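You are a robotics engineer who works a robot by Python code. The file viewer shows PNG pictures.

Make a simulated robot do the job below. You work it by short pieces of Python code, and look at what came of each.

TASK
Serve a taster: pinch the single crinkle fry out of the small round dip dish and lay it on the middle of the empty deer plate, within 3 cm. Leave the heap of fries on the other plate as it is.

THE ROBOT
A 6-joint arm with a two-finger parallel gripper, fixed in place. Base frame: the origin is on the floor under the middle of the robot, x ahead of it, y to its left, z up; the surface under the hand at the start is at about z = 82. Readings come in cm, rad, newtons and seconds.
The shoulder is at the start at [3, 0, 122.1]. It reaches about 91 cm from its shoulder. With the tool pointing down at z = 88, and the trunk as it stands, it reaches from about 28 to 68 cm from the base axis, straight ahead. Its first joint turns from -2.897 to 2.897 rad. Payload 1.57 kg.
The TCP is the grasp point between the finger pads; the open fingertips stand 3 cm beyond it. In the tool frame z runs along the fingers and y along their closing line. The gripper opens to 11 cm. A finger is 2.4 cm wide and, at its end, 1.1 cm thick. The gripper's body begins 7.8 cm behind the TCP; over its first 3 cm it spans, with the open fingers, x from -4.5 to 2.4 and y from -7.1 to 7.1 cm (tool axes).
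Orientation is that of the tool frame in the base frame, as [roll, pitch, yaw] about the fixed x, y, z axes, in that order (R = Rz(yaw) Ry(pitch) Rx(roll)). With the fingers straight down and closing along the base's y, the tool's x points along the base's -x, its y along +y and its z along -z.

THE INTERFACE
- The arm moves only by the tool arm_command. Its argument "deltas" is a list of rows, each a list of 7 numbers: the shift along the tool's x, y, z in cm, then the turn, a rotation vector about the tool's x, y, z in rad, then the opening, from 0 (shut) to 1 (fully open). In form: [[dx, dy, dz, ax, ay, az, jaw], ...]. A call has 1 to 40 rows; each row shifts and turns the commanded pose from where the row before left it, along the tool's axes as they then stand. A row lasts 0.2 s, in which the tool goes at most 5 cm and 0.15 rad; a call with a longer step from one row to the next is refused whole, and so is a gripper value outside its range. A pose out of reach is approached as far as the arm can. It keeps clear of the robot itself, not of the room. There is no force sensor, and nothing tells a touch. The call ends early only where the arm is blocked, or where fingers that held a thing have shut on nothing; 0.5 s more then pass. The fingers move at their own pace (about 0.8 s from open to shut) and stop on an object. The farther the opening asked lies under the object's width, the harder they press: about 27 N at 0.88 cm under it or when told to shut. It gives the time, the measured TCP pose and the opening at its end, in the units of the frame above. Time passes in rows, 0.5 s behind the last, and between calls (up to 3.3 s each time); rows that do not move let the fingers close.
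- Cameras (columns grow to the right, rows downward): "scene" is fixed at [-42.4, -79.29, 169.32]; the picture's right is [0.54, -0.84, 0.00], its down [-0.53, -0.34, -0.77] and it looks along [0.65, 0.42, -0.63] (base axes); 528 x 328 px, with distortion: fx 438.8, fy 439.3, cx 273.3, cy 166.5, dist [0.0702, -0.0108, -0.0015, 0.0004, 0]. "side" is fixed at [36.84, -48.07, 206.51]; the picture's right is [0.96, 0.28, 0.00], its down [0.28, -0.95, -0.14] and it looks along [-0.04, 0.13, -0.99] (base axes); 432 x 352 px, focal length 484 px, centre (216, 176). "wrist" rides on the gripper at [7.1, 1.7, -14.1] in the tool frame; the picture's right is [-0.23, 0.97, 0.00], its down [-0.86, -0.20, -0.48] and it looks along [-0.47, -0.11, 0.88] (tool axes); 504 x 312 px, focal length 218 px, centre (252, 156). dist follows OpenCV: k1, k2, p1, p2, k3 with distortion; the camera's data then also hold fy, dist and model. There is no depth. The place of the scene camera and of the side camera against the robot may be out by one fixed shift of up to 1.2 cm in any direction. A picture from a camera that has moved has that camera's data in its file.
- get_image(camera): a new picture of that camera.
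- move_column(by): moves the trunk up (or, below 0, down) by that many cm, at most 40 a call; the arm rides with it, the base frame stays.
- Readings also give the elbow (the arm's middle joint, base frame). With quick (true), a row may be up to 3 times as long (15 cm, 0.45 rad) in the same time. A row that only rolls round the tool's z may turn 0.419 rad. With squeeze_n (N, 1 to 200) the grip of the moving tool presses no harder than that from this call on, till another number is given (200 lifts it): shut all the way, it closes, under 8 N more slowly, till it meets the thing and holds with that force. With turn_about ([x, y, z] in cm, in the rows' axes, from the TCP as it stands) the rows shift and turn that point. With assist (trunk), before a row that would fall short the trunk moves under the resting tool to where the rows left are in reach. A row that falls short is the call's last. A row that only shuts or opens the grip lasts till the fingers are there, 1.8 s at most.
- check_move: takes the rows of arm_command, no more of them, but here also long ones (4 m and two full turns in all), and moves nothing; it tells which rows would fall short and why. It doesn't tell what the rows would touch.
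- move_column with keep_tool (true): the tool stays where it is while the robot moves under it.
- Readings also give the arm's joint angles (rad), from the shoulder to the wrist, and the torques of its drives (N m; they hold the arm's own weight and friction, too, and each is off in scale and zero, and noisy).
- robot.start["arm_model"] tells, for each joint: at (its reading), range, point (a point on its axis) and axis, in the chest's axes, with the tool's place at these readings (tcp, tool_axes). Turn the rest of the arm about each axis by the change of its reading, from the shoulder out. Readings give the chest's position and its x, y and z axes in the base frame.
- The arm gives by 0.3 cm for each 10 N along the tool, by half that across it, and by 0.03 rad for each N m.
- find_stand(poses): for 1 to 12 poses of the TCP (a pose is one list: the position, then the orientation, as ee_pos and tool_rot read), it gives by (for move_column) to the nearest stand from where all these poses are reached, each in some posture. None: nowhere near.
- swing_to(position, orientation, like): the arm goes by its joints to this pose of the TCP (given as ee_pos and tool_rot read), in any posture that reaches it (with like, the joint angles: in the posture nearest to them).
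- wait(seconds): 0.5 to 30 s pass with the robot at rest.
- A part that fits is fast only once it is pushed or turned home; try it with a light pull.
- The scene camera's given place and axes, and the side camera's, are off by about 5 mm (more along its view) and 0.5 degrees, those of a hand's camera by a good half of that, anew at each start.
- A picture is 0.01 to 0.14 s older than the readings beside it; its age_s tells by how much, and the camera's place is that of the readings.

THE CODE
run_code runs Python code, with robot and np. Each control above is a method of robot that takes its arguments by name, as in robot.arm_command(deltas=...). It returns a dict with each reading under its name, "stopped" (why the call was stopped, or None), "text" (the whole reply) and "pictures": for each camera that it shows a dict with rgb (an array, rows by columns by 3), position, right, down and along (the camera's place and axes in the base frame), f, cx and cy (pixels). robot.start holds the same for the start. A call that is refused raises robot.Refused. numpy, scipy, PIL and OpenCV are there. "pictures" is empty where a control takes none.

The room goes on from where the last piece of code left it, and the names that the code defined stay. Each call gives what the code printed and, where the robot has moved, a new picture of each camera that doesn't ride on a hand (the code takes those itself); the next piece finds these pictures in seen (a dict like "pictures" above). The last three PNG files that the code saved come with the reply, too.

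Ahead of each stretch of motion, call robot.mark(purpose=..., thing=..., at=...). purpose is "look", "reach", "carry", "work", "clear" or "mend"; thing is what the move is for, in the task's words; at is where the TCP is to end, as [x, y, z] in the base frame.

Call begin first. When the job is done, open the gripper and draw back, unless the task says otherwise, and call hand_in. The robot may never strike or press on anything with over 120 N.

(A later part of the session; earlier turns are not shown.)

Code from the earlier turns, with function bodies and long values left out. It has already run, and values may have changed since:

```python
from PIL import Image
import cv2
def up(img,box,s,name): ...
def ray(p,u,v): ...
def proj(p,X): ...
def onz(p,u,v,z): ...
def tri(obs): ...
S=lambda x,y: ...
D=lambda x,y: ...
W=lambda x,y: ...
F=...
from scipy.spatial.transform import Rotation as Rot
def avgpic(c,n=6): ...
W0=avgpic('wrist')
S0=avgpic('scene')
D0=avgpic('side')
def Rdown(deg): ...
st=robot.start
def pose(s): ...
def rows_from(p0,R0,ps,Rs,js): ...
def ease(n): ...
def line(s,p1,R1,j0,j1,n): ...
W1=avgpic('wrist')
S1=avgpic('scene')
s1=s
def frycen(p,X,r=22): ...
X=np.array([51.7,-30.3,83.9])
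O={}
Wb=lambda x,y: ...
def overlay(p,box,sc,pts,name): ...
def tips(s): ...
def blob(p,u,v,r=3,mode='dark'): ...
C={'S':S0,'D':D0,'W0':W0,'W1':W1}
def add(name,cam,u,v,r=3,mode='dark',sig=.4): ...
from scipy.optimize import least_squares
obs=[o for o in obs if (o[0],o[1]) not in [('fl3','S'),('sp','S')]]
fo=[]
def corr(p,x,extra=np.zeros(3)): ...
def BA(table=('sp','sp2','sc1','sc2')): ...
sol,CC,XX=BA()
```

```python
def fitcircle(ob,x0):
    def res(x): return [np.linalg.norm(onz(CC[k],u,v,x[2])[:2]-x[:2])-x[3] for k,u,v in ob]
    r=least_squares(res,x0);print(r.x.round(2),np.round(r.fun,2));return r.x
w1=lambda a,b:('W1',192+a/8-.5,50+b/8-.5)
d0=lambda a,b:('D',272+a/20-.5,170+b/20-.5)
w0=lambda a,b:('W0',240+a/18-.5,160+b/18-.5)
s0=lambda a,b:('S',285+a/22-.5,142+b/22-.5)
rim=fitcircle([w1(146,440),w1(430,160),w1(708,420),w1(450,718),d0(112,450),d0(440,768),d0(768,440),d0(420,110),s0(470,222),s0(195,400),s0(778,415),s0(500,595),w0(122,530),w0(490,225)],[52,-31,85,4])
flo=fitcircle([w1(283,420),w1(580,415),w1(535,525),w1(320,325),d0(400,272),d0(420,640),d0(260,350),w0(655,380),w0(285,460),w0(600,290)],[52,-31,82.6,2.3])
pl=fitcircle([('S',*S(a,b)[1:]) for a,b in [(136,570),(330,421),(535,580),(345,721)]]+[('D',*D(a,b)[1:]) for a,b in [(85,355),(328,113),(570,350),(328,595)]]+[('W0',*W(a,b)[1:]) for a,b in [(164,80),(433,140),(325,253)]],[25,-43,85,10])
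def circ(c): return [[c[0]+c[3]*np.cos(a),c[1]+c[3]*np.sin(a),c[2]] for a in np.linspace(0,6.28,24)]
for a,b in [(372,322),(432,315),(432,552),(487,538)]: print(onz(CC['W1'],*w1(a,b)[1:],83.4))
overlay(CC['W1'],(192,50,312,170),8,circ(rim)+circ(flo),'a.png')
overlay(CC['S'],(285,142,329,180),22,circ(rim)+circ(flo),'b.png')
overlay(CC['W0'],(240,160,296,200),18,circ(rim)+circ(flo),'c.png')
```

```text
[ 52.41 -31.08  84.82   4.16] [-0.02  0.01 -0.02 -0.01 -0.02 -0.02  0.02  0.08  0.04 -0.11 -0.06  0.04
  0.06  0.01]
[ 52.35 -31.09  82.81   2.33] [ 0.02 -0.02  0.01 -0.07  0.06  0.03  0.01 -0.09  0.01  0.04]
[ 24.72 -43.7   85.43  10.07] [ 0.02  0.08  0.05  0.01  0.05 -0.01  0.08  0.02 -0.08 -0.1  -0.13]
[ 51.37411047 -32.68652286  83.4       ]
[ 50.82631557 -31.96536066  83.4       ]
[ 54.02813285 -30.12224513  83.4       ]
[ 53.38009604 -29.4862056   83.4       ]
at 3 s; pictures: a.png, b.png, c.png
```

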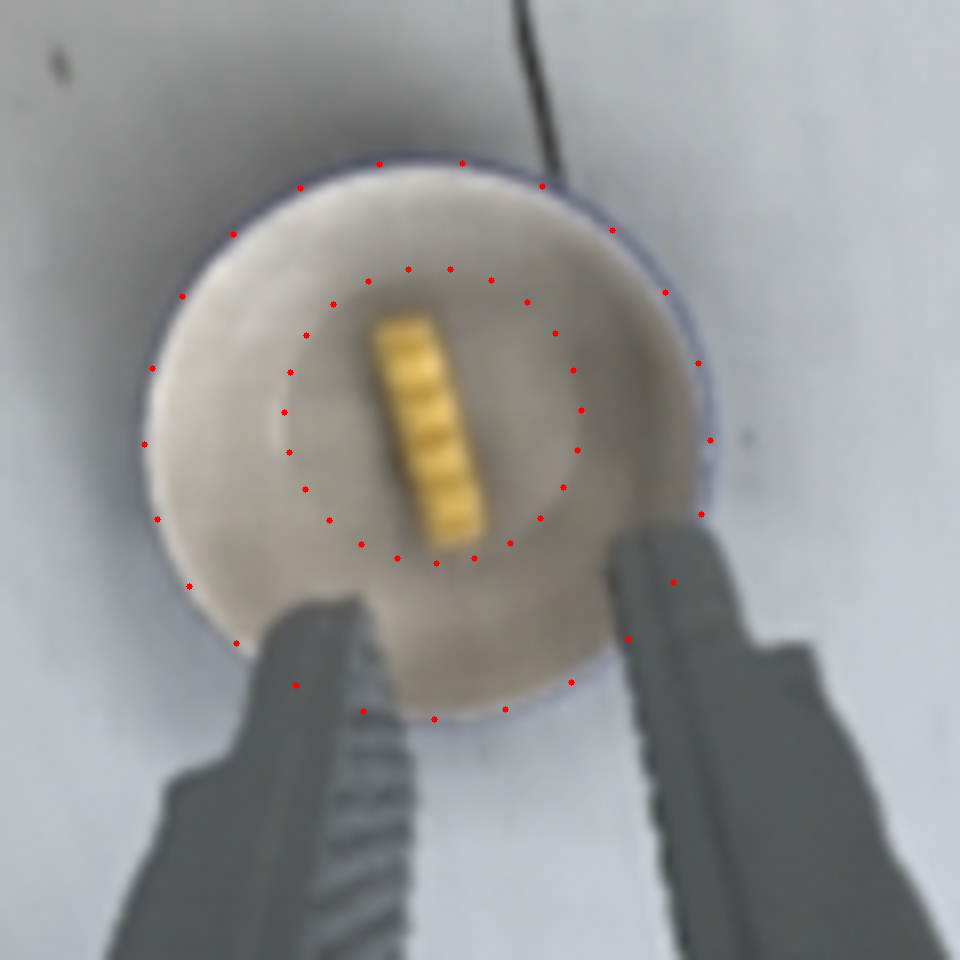

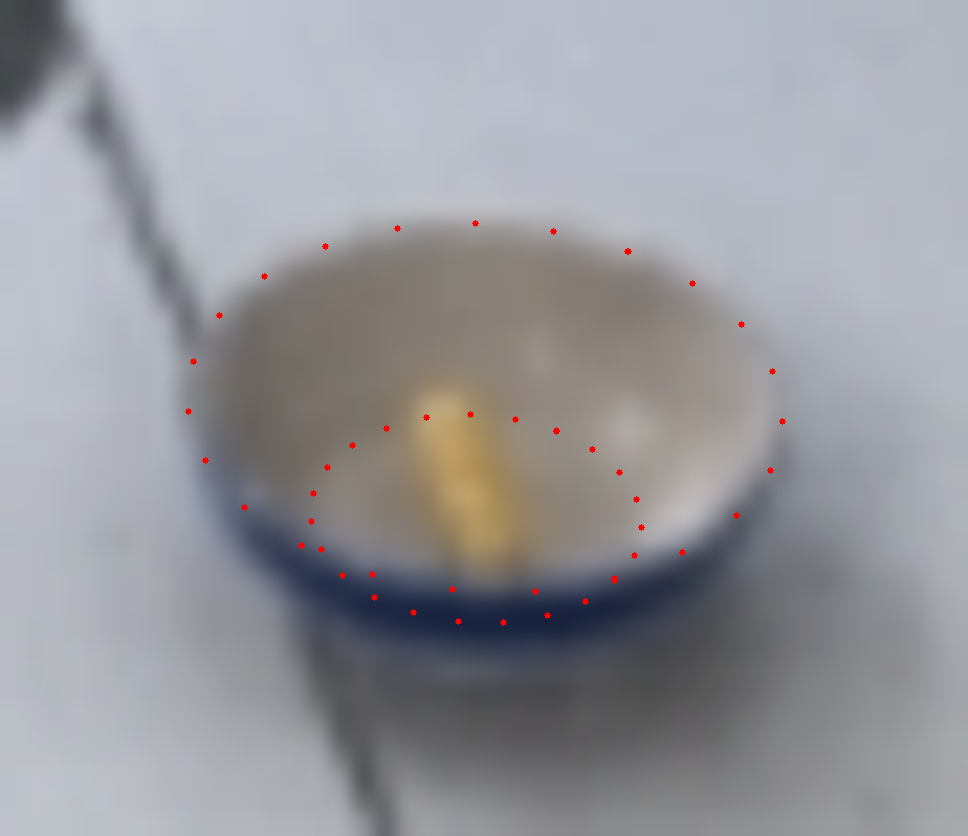

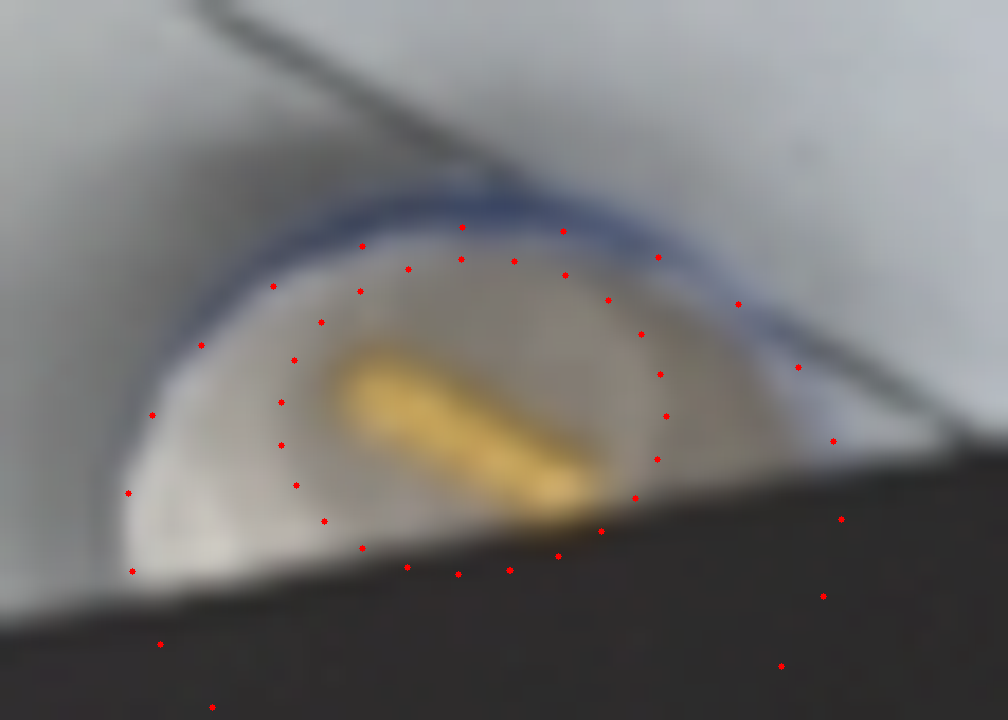

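```python
g=np.array([52.37,-31.08,86.0])
p0,R0=pose(s1);n=9;e=ease(n);e2=np.r_[ease(6),1,1,1]
rv=(R0.inv()*Rdown(44.1)).as_rotvec()
rows=rows_from(p0,R0,[p0+(g-p0)*[b,b,a] for a,b in zip(e,e2)],[R0*Rot.from_rotvec(rv*b) for b in e2],[0.185]*n)
robot.mark(purpose="reach",thing="the single crinkle fry in the dip dish",at=g.tolist())
s2=robot.arm_command(deltas=rows);print(s2['text'])
W2=avgpic('wrist');S2=avgpic('scene')
W2c=corr(W2,sol.x[12:18])
overlay(W2c,(182,65,322,205),7,circ(rim)+circ(flo)+[XX['fry']],'a.png')
overlay(S2,(280,130,335,180),18,[],'b.png')
```

```text
clock: 5.1
ee_pos: [52.37, -30.96, 85.97]
tool_rot: [3.141, 0.003, -2.378]
width: 2.04
joint angles: [0.562, 1.225, 0.0, 1.138, -0.237, 0.906, -1.567]
joint torques: [-0.41, -22.72, 0.09, -7.43, -0.08, 0.07, -0.24]
elbow: [31.52, -17.77, 130.06]
joints allow a turn about the tool's z of: [4.538, -1.396]
trunk travel left (down, up): [-21.4, 37.6]
chest position: [-0.01, 0.05, 122.19]
chest axes: [[1.0, 0.0, 0.0], [0.0, 1.0, 0.0], [0.0, 0.0, 1.0]]
at 5 s; pictures: scene, side, a.png, b.png
```

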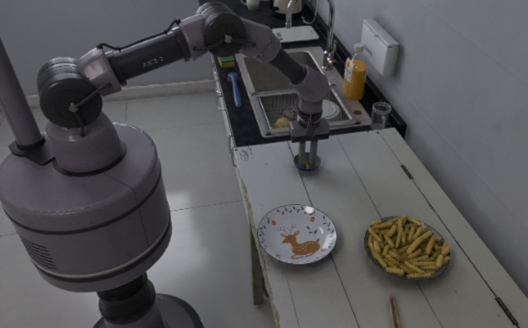

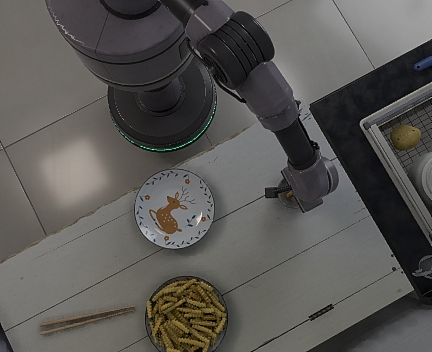

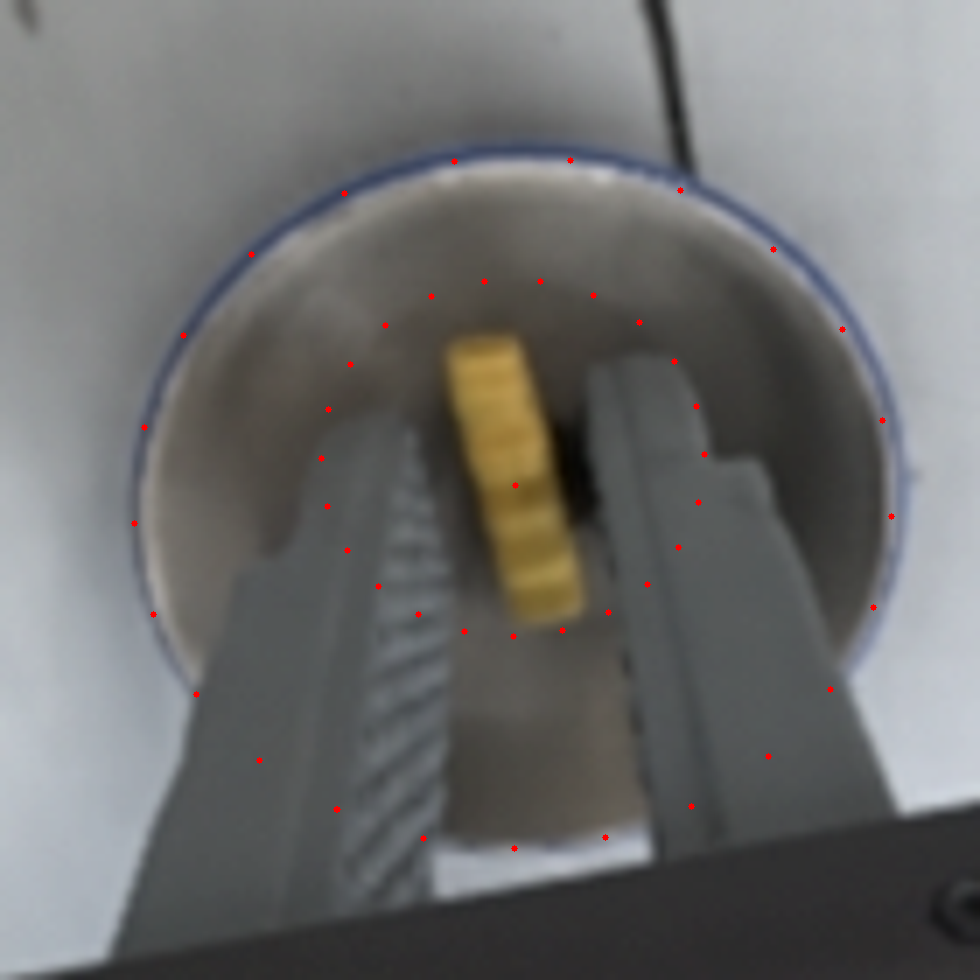

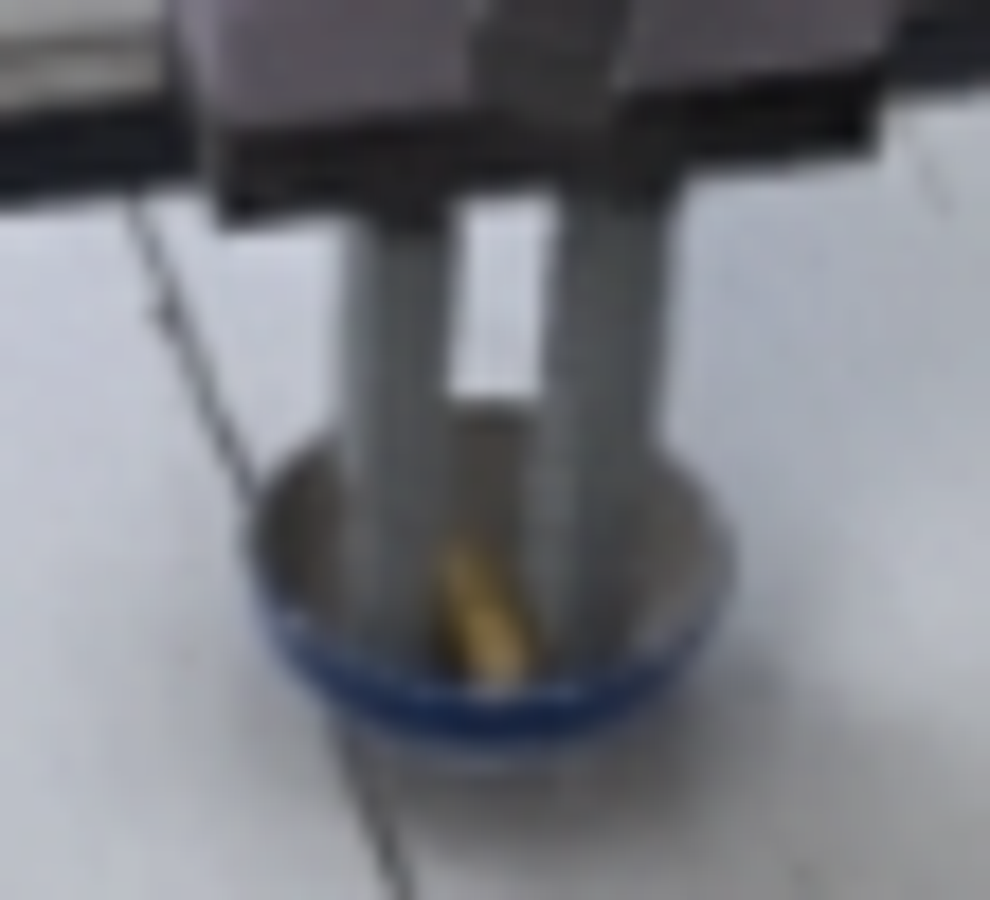

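```python
w2=lambda a,b:(W2c,182+a/7-.5,65+b/7-.5)
print('far',tri([(CC['W1'],*w1(460,547)[1:]),w2(552,621)]),tri([(CC['W1'],*w1(460,547)[1:]),w2(552,621),(CC['S'],*s0(440,392)[1:])]))
print('near',tri([(CC['W1'],*w1(403,317)[1:]),w2(483,337)]))
C['W2']=W2
u,v,_=frycen(W2c,XX['fry'],30);print(u,v);add('fry','W2',u,v,0,sig=.8)
for n in ['sp','sp2','sc1']:
    u,v=proj(W2c,XX[n])[0];print(n,u,v)
    if n!='sc1': add(n,'W2',u,v,6)
sol,CC,XX=BA()
```

```text
far (array([ 53.75, -29.72,  83.21]), [0.04, 0.04]) (array([ 53.58, -29.81,  83.69]), [0.06, 0.06, 0.05])
near (array([ 51.19, -32.24,  82.65]), [0.04, 0.04])
254.96483962121698 131.97950056443554
sp 184.68519860197895 66.74401071718367
sp W2 185.3 65.9 d 0.6 -0.8 c 30
sp2 392.00434266238375 141.41132093202475
sp2 W2 393.0 141.5 d 1.0 0.1 c 21
sc1 467.86638270885516 199.803309090185
chi2 31.83497141755484 63
[ 0.012  0.149  0.067  0.     0.002  0.003  0.045  0.189 -0.3   -0.003
  0.001 -0.002 -0.329  0.28  -0.027 -0.002  0.003  0.001  0.084 -0.521
 -0.174 -0.082  0.105  0.005]
table 81.99122596558699 0.14017824093883746
eye [ 23.78 -42.02  82.62] [0.11 0.11 0.24]
fl1 [ 25.58 -36.06  83.71] [0.09 0.08 0.2 ]
fl2 [ 32.34 -44.1   83.64] [0.09 0.09 0.19]
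fl3 [ 24.8  -51.39  83.58] [0.1  0.13 0.2 ]
fl4 [ 17.02 -42.9   83.64] [0.1  0.1  0.19]
fry [ 52.27 -31.11  83.31] [0.09 0.06 0.24]
sc1 [47.72 -7.21 82.  ] [0.08 0.11 0.15]
sc2 [ 82.17 -42.38  81.98] [0.16 0.1  0.15]
sp [ 50.72 -38.34  81.99] [0.06 0.05 0.15]
sp2 [ 47.02 -19.51  82.  ] [0.05 0.07 0.14]
at 5 s; pictures: none, as the robot has not moved
```

```python
robot.mark(purpose="reach",thing="the single crinkle fry in the dip dish",at=[52.37,-31.0,85.82])
s3=robot.arm_command(deltas=[[0,-0.04,0.15,0,0,0,0.185],[0,0,0,0,0,0,0],[0,0,0,0,0,0,0]],squeeze_n=5);print(s3['text'])
W3=avgpic('wrist')
overlay(corr(W3,sol.x[12:18]),(182,65,322,205),7,circ(rim)+[XX['fry']],'a.png')
```

```text
clock: 6.6
ee_pos: [52.51, -31.22, 85.89]
tool_rot: [3.141, 0.001, -2.378]
width: 0.86
joint angles: [0.562, 1.23, 0.0, 1.131, -0.239, 0.909, -1.567]
joint torques: [-0.48, -21.71, 0.16, -7.67, -0.17, 0.23, -0.27]
elbow: [31.35, -17.93, 130.23]
joints allow a turn about the tool's z of: [4.538, -1.396]
trunk travel left (down, up): [-21.4, 37.6]
chest position: [-0.01, 0.05, 122.19]
chest axes: [[1.0, 0.0, 0.0], [0.0, 1.0, 0.0], [0.0, 0.0, 1.0]]
at 7 s; pictures: scene, side, a.png
```

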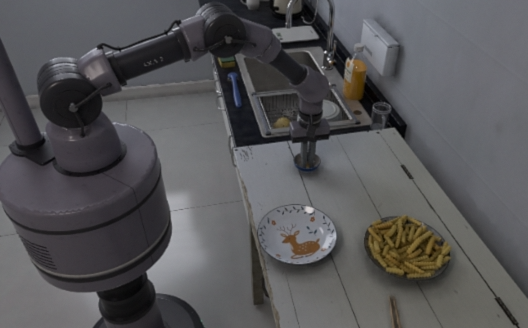

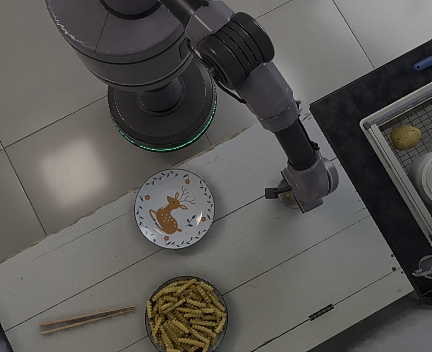

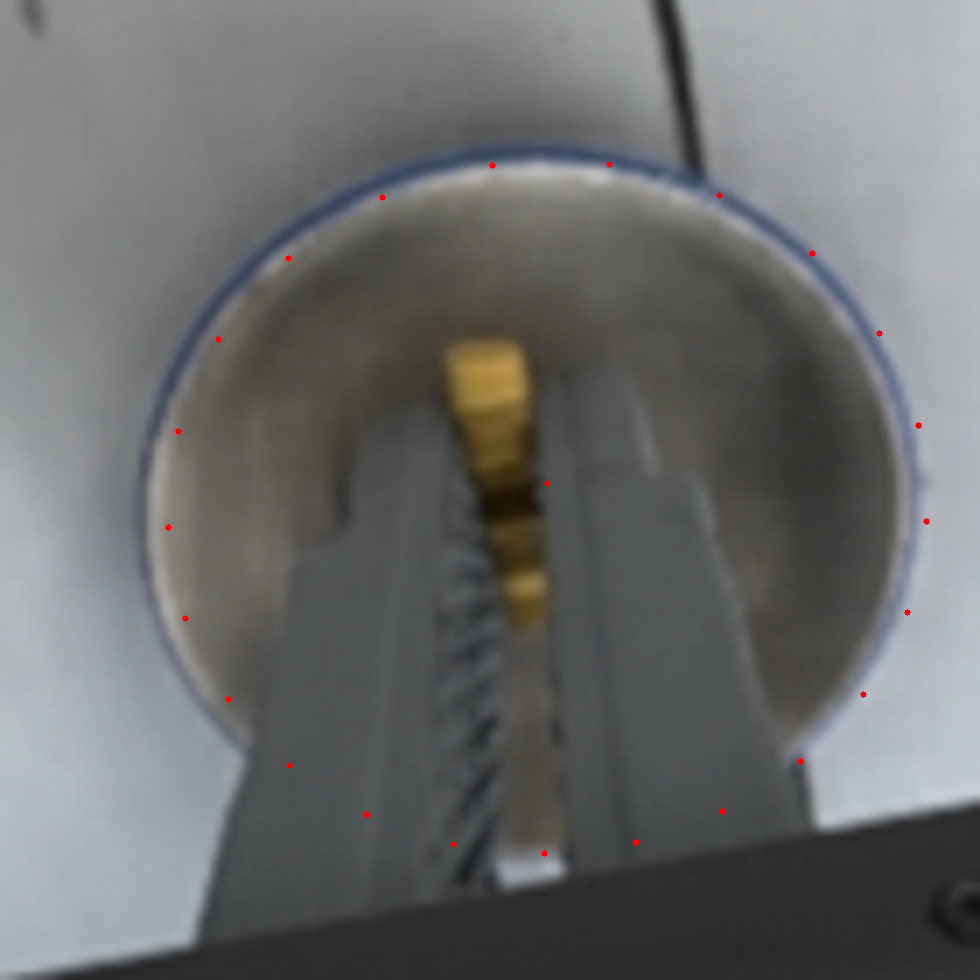

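```python
p0=np.array([52.43,-31.1,85.85]);R0=pose(s3)[1];p1=np.array([24.7,-43.67,88.0])
n=22;t=np.arange(1,n+1)/n
sm=lambda a:(lambda c:3*c**2-2*c**3)(np.clip(a,0,1))
h=sm((t-.17)/(.93-.17)); z=p0[2]+(95-p0[2])*sm(t/.36)+(p1[2]-95)*sm((t-.66)/.34)
ps=[np.r_[p0[:2]+(p1-p0)[:2]*a,b] for a,b in zip(h,z)]
rows=rows_from(p0,R0,ps,[R0]*n,[0]*n)
ck=robot.check_move(deltas=rows)['text'];print(ck, max(np.linalg.norm(r[:3]) for r in rows))
assert 'every row' in ck
robot.mark(purpose="carry",thing="the crinkle fry to the middle of the deer plate",at=[24.7,-43.67,85.9])
s4=robot.arm_command(deltas=rows);print(s4['text'])
W4=avgpic('wrist');S4=avgpic('scene');W4c=corr(W4,sol.x[12:18])
overlay(W4c,(80,0,420,230),3,circ(pl)+[XX[k] for k in ['fl1','fl2','fl3','fl4','eye']]+[[24.7,-43.67,82.6]],'a.png')
overlay(S4,(250,185,345,275),10,[],'b.png')
overlay(W4c,(182,65,322,205),7,[],'c.png')
```

```text
every row is in reach 2.7218880196224036
clock: 11.3
ee_pos: [24.81, -43.79, 88.05]
tool_rot: [-3.14, -0.002, -2.376]
width: 0.86
joint angles: [1.108, 0.974, 0.0, 1.667, -0.154, 0.579, -2.016]
joint torques: [-0.72, -19.6, 0.1, -6.03, -0.17, 0.07, -0.25]
elbow: [16.62, -27.22, 138.5]
joints allow a turn about the tool's z of: [4.887, -0.873]
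trunk travel left (down, up): [-21.4, 37.6]
chest position: [-0.01, 0.04, 122.19]
chest axes: [[1.0, 0.0, 0.0], [0.0, 1.0, 0.0001], [0.0, -0.0001, 1.0]]
at 11 s; pictures: scene, side, a.png, b.png, c.png
```

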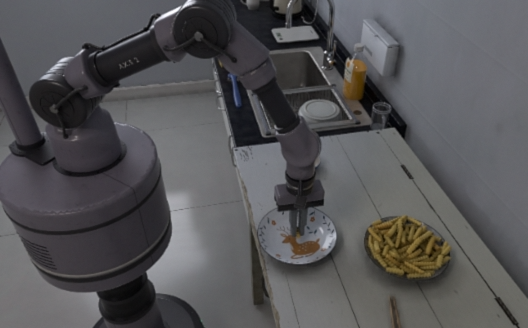

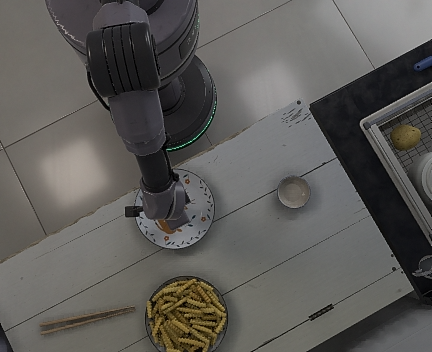

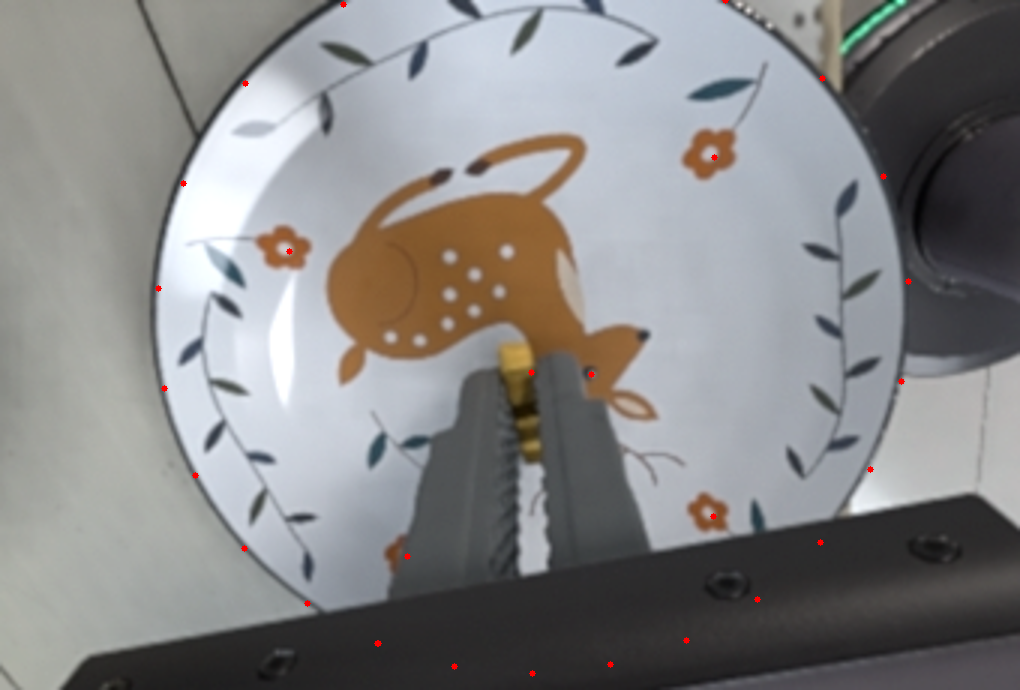

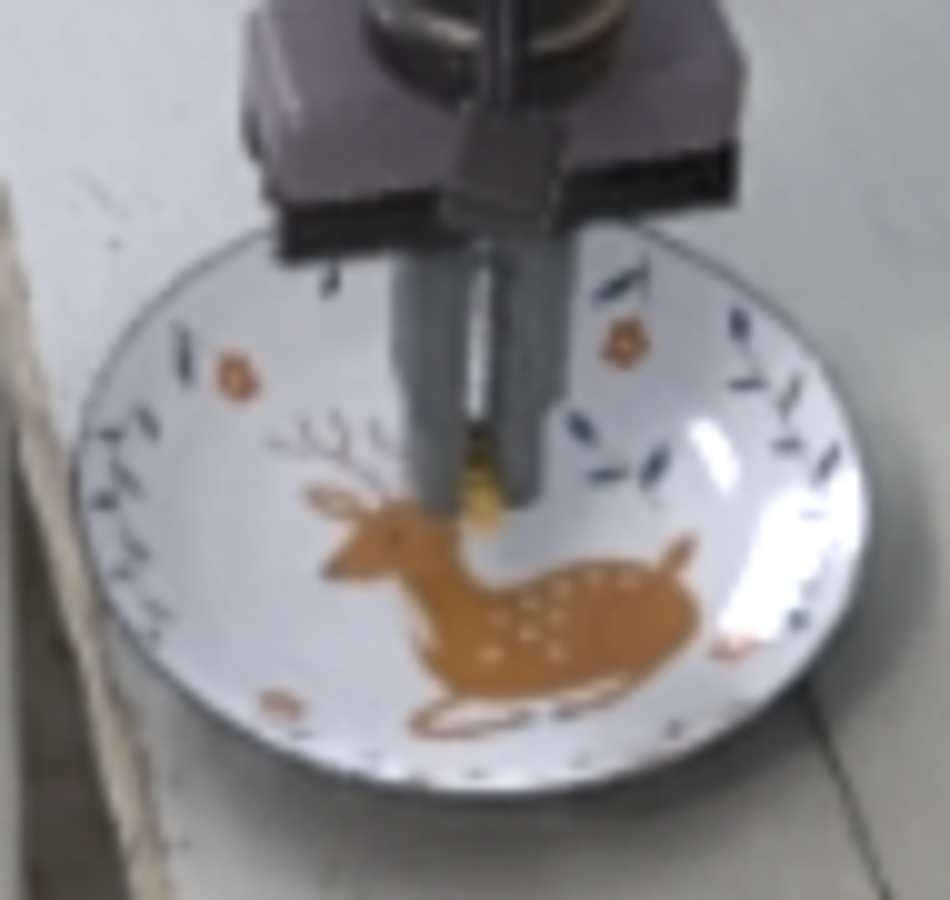

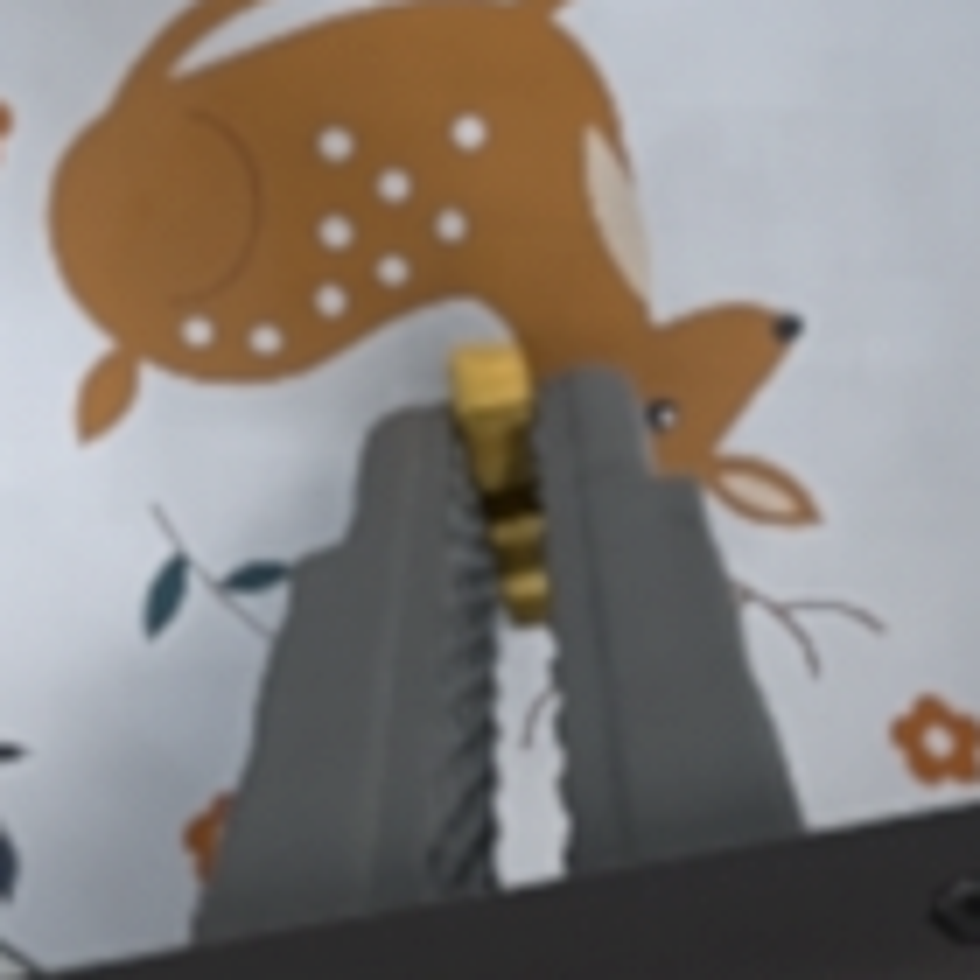

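```python
def wblob(p,u,v,r):
    q=dict(p);q['rgb']=255-p['rgb'][...,[2,2,2]];return blob(q,u,v,r)[:2]
for a,b in [(335,143),(468,132),(394,186),(450,225),(335,232),(392,270),(330,300),(264,339),(197,331)]:
    u,v=182+a/7-.5,65+b/7-.5
    X=onz(W4c,u,v,82.65);u0,v0=proj(CC['W0'],X)[0];u1,v1=wblob(W0,u0,v0,2)
    print(tri([(W4c,u,v),(CC['W0'],u1,v1)]),round(u1-u0,1),round(v1-v0,1))
```

```text
(array([ 22.88, -47.55,  82.45]), [0.03, 0.03]) 0.7 -0.2
(array([ 21.91, -46.19,  82.49]), [0.03, 0.03]) 0.6 -0.3
(array([ 22.96, -46.67,  82.49]), [0.03, 0.03]) 0.6 -0.2
(array([ 23.01, -45.81,  82.5 ]), [0.03, 0.03]) 0.6 -0.3
(array([ 23.85, -47.03,  82.48]), [0.03, 0.03]) 0.6 -0.3
(array([ 23.9 , -46.17,  82.47]), [0.03, 0.03]) 0.7 -0.3
(array([ 24.66, -46.67,  82.48]), [0.04, 0.04]) 0.7 -0.3
(array([ 25.57, -47.17,  82.48]), [0.04, 0.04]) 0.7 -0.3
(array([ 25.91, -47.98,  82.51]), [0.05, 0.05]) 0.6 -0.4
at 11 s; pictures: none, as the robot has not moved
```

```python
robot.mark(purpose="carry",thing="the crinkle fry to the middle of the deer plate",at=[24.78,-43.76,85.8])
s5=robot.arm_command(deltas=line(s4,[24.78,-43.76,85.8],None,0,0,5));print(s5['text'])
W5=avgpic('wrist',3);overlay(W5,(182,65,322,205),6,[],'a.png')
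assert s5['stopped'] is None and s5['width']>0.6
end=np.array([31,-33,104.])
p0,R0=pose(s5);n=10;t=np.arange(1,n+1)/n
h=sm((t-.25)/.75);ps=[p0+(end-p0)*[a,a,b] for a,b in zip(h,sm(t))]
rows=[[0,0,0,0,0,0,0.25]]+rows_from(p0,R0,ps,[R0]*n,0.25+0.75*sm((t-.2)/.7))
print(robot.check_move(deltas=rows)['text'])
robot.mark(purpose="clear",thing="the crinkle fry on the deer plate",at=end.tolist())
s6=robot.arm_command(deltas=rows);print(s6['text'])
W6=avgpic('wrist');D6=avgpic('side');S6=avgpic('scene')
overlay(corr(W6,sol.x[12:18]),(100,0,400,200),3,[[pl[0],pl[1],83.2]],'b.png')
overlay(corr(D6,sol.x[6:12],sol.x[18:21]),(120,150,330,352),5,circ(pl)+circ(rim)+[[pl[0],pl[1],83.2]],'c.png')
```

```text
clock: 12.6
ee_pos: [24.79, -43.82, 85.79]
tool_rot: [-3.14, -0.002, -2.376]
width: 0.86
joint angles: [1.108, 1.026, 0.0, 1.646, -0.145, 0.541, -2.005]
joint torques: [-0.48, -19.88, 0.16, -5.61, -0.12, 0.05, -0.25]
elbow: [17.11, -28.2, 136.73]
joints allow a turn about the tool's z of: [4.887, -0.873]
trunk travel left (down, up): [-21.4, 37.6]
chest position: [-0.01, 0.05, 122.19]
chest axes: [[1.0, 0.0, 0.0], [0.0, 1.0, 0.0], [0.0, 0.0, 1.0]]
every row is in reach
clock: 15.7
ee_pos: [30.9, -32.9, 104.11]
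tool_rot: [3.141, -0.004, -2.374]
width: 11.03
joint angles: [0.864, 0.511, 0.0, 1.932, -0.22, 0.812, -1.836]
joint torques: [-0.03, -14.65, 0.19, -7.36, -0.07, 0.19, -0.29]
elbow: [15.96, -15.25, 150.43]
joints allow a turn about the tool's z of: [4.712, -1.047]
trunk travel left (down, up): [-21.4, 37.6]
chest position: [-0.01, 0.05, 122.19]
chest axes: [[1.0, 0.0, 0.0], [0.0, 1.0, 0.0], [0.0, 0.0, 1.0]]
at 16 s; pictures: scene, side, a.png, b.png, c.png
```

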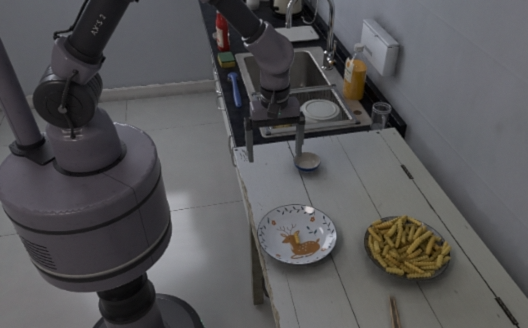

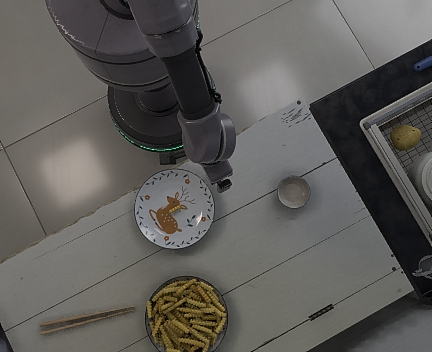

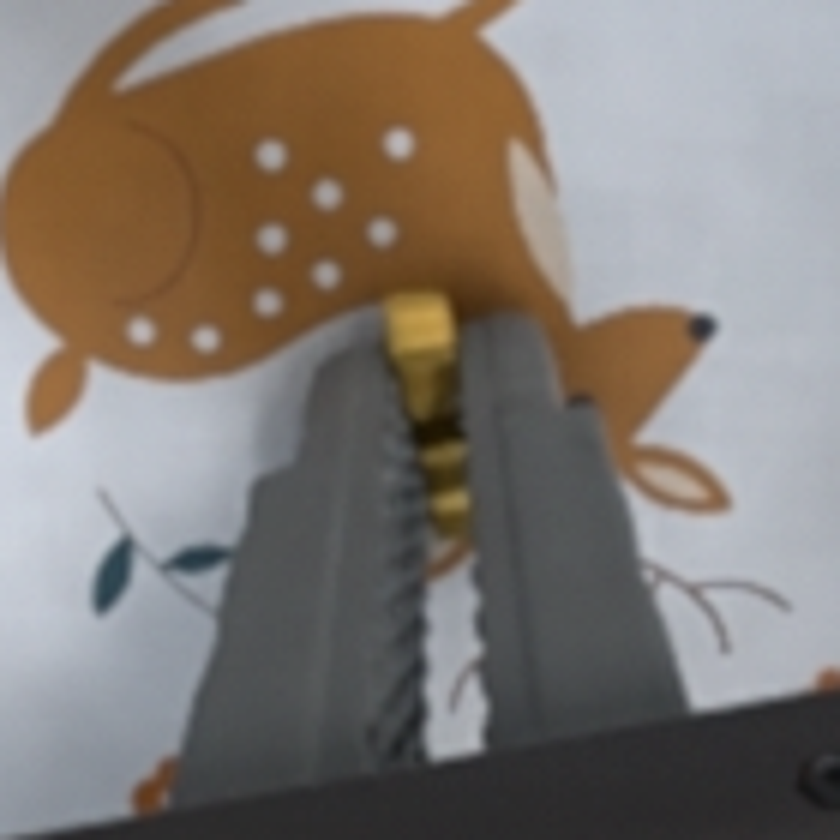

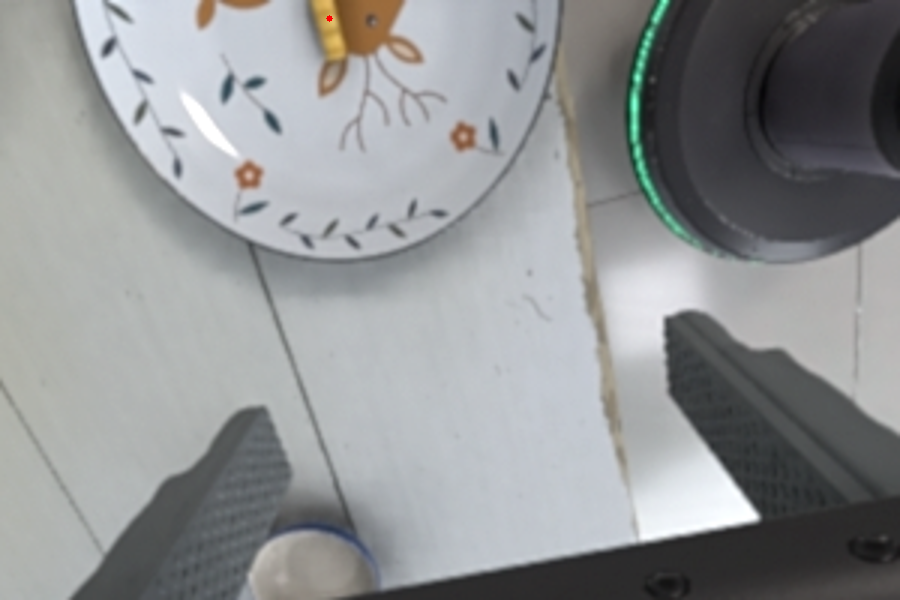

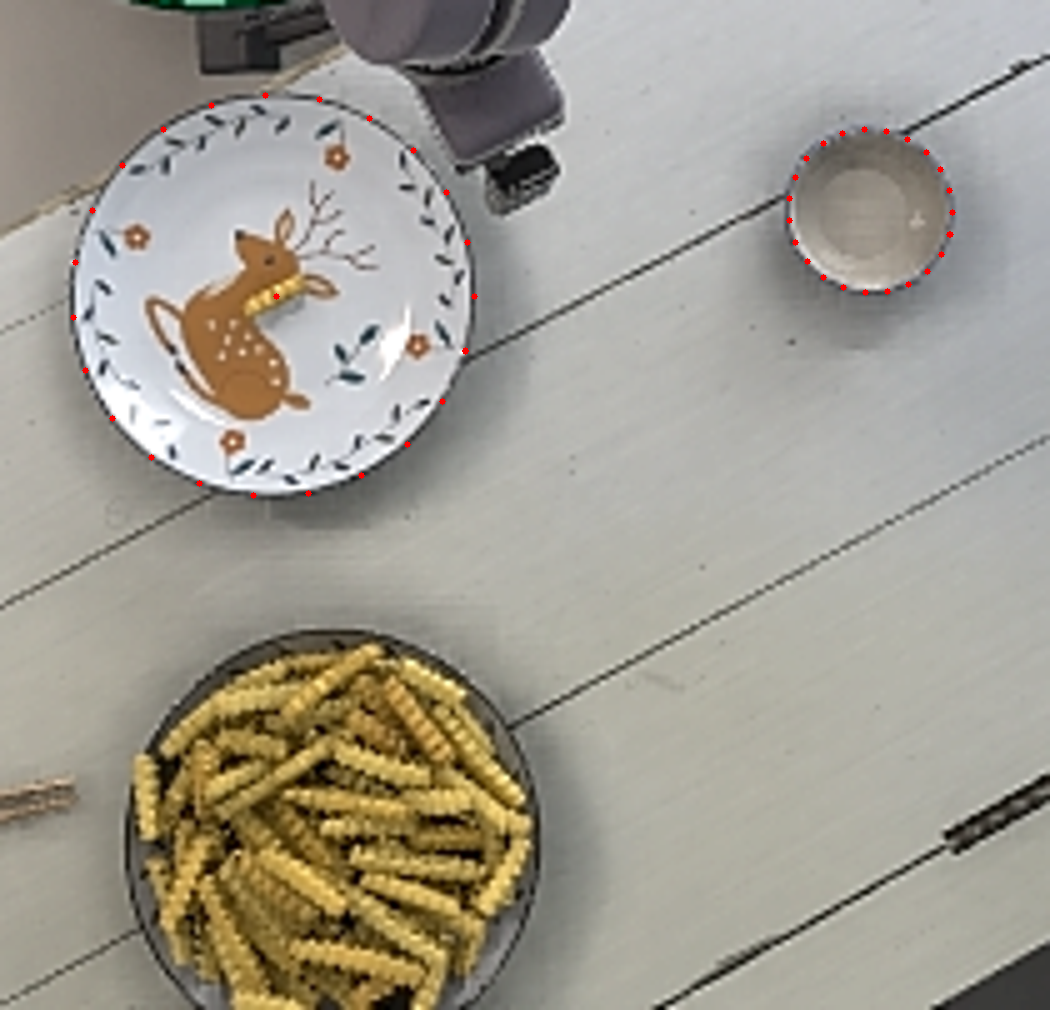

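Request:
hand_in()

```text
Handed in.
```

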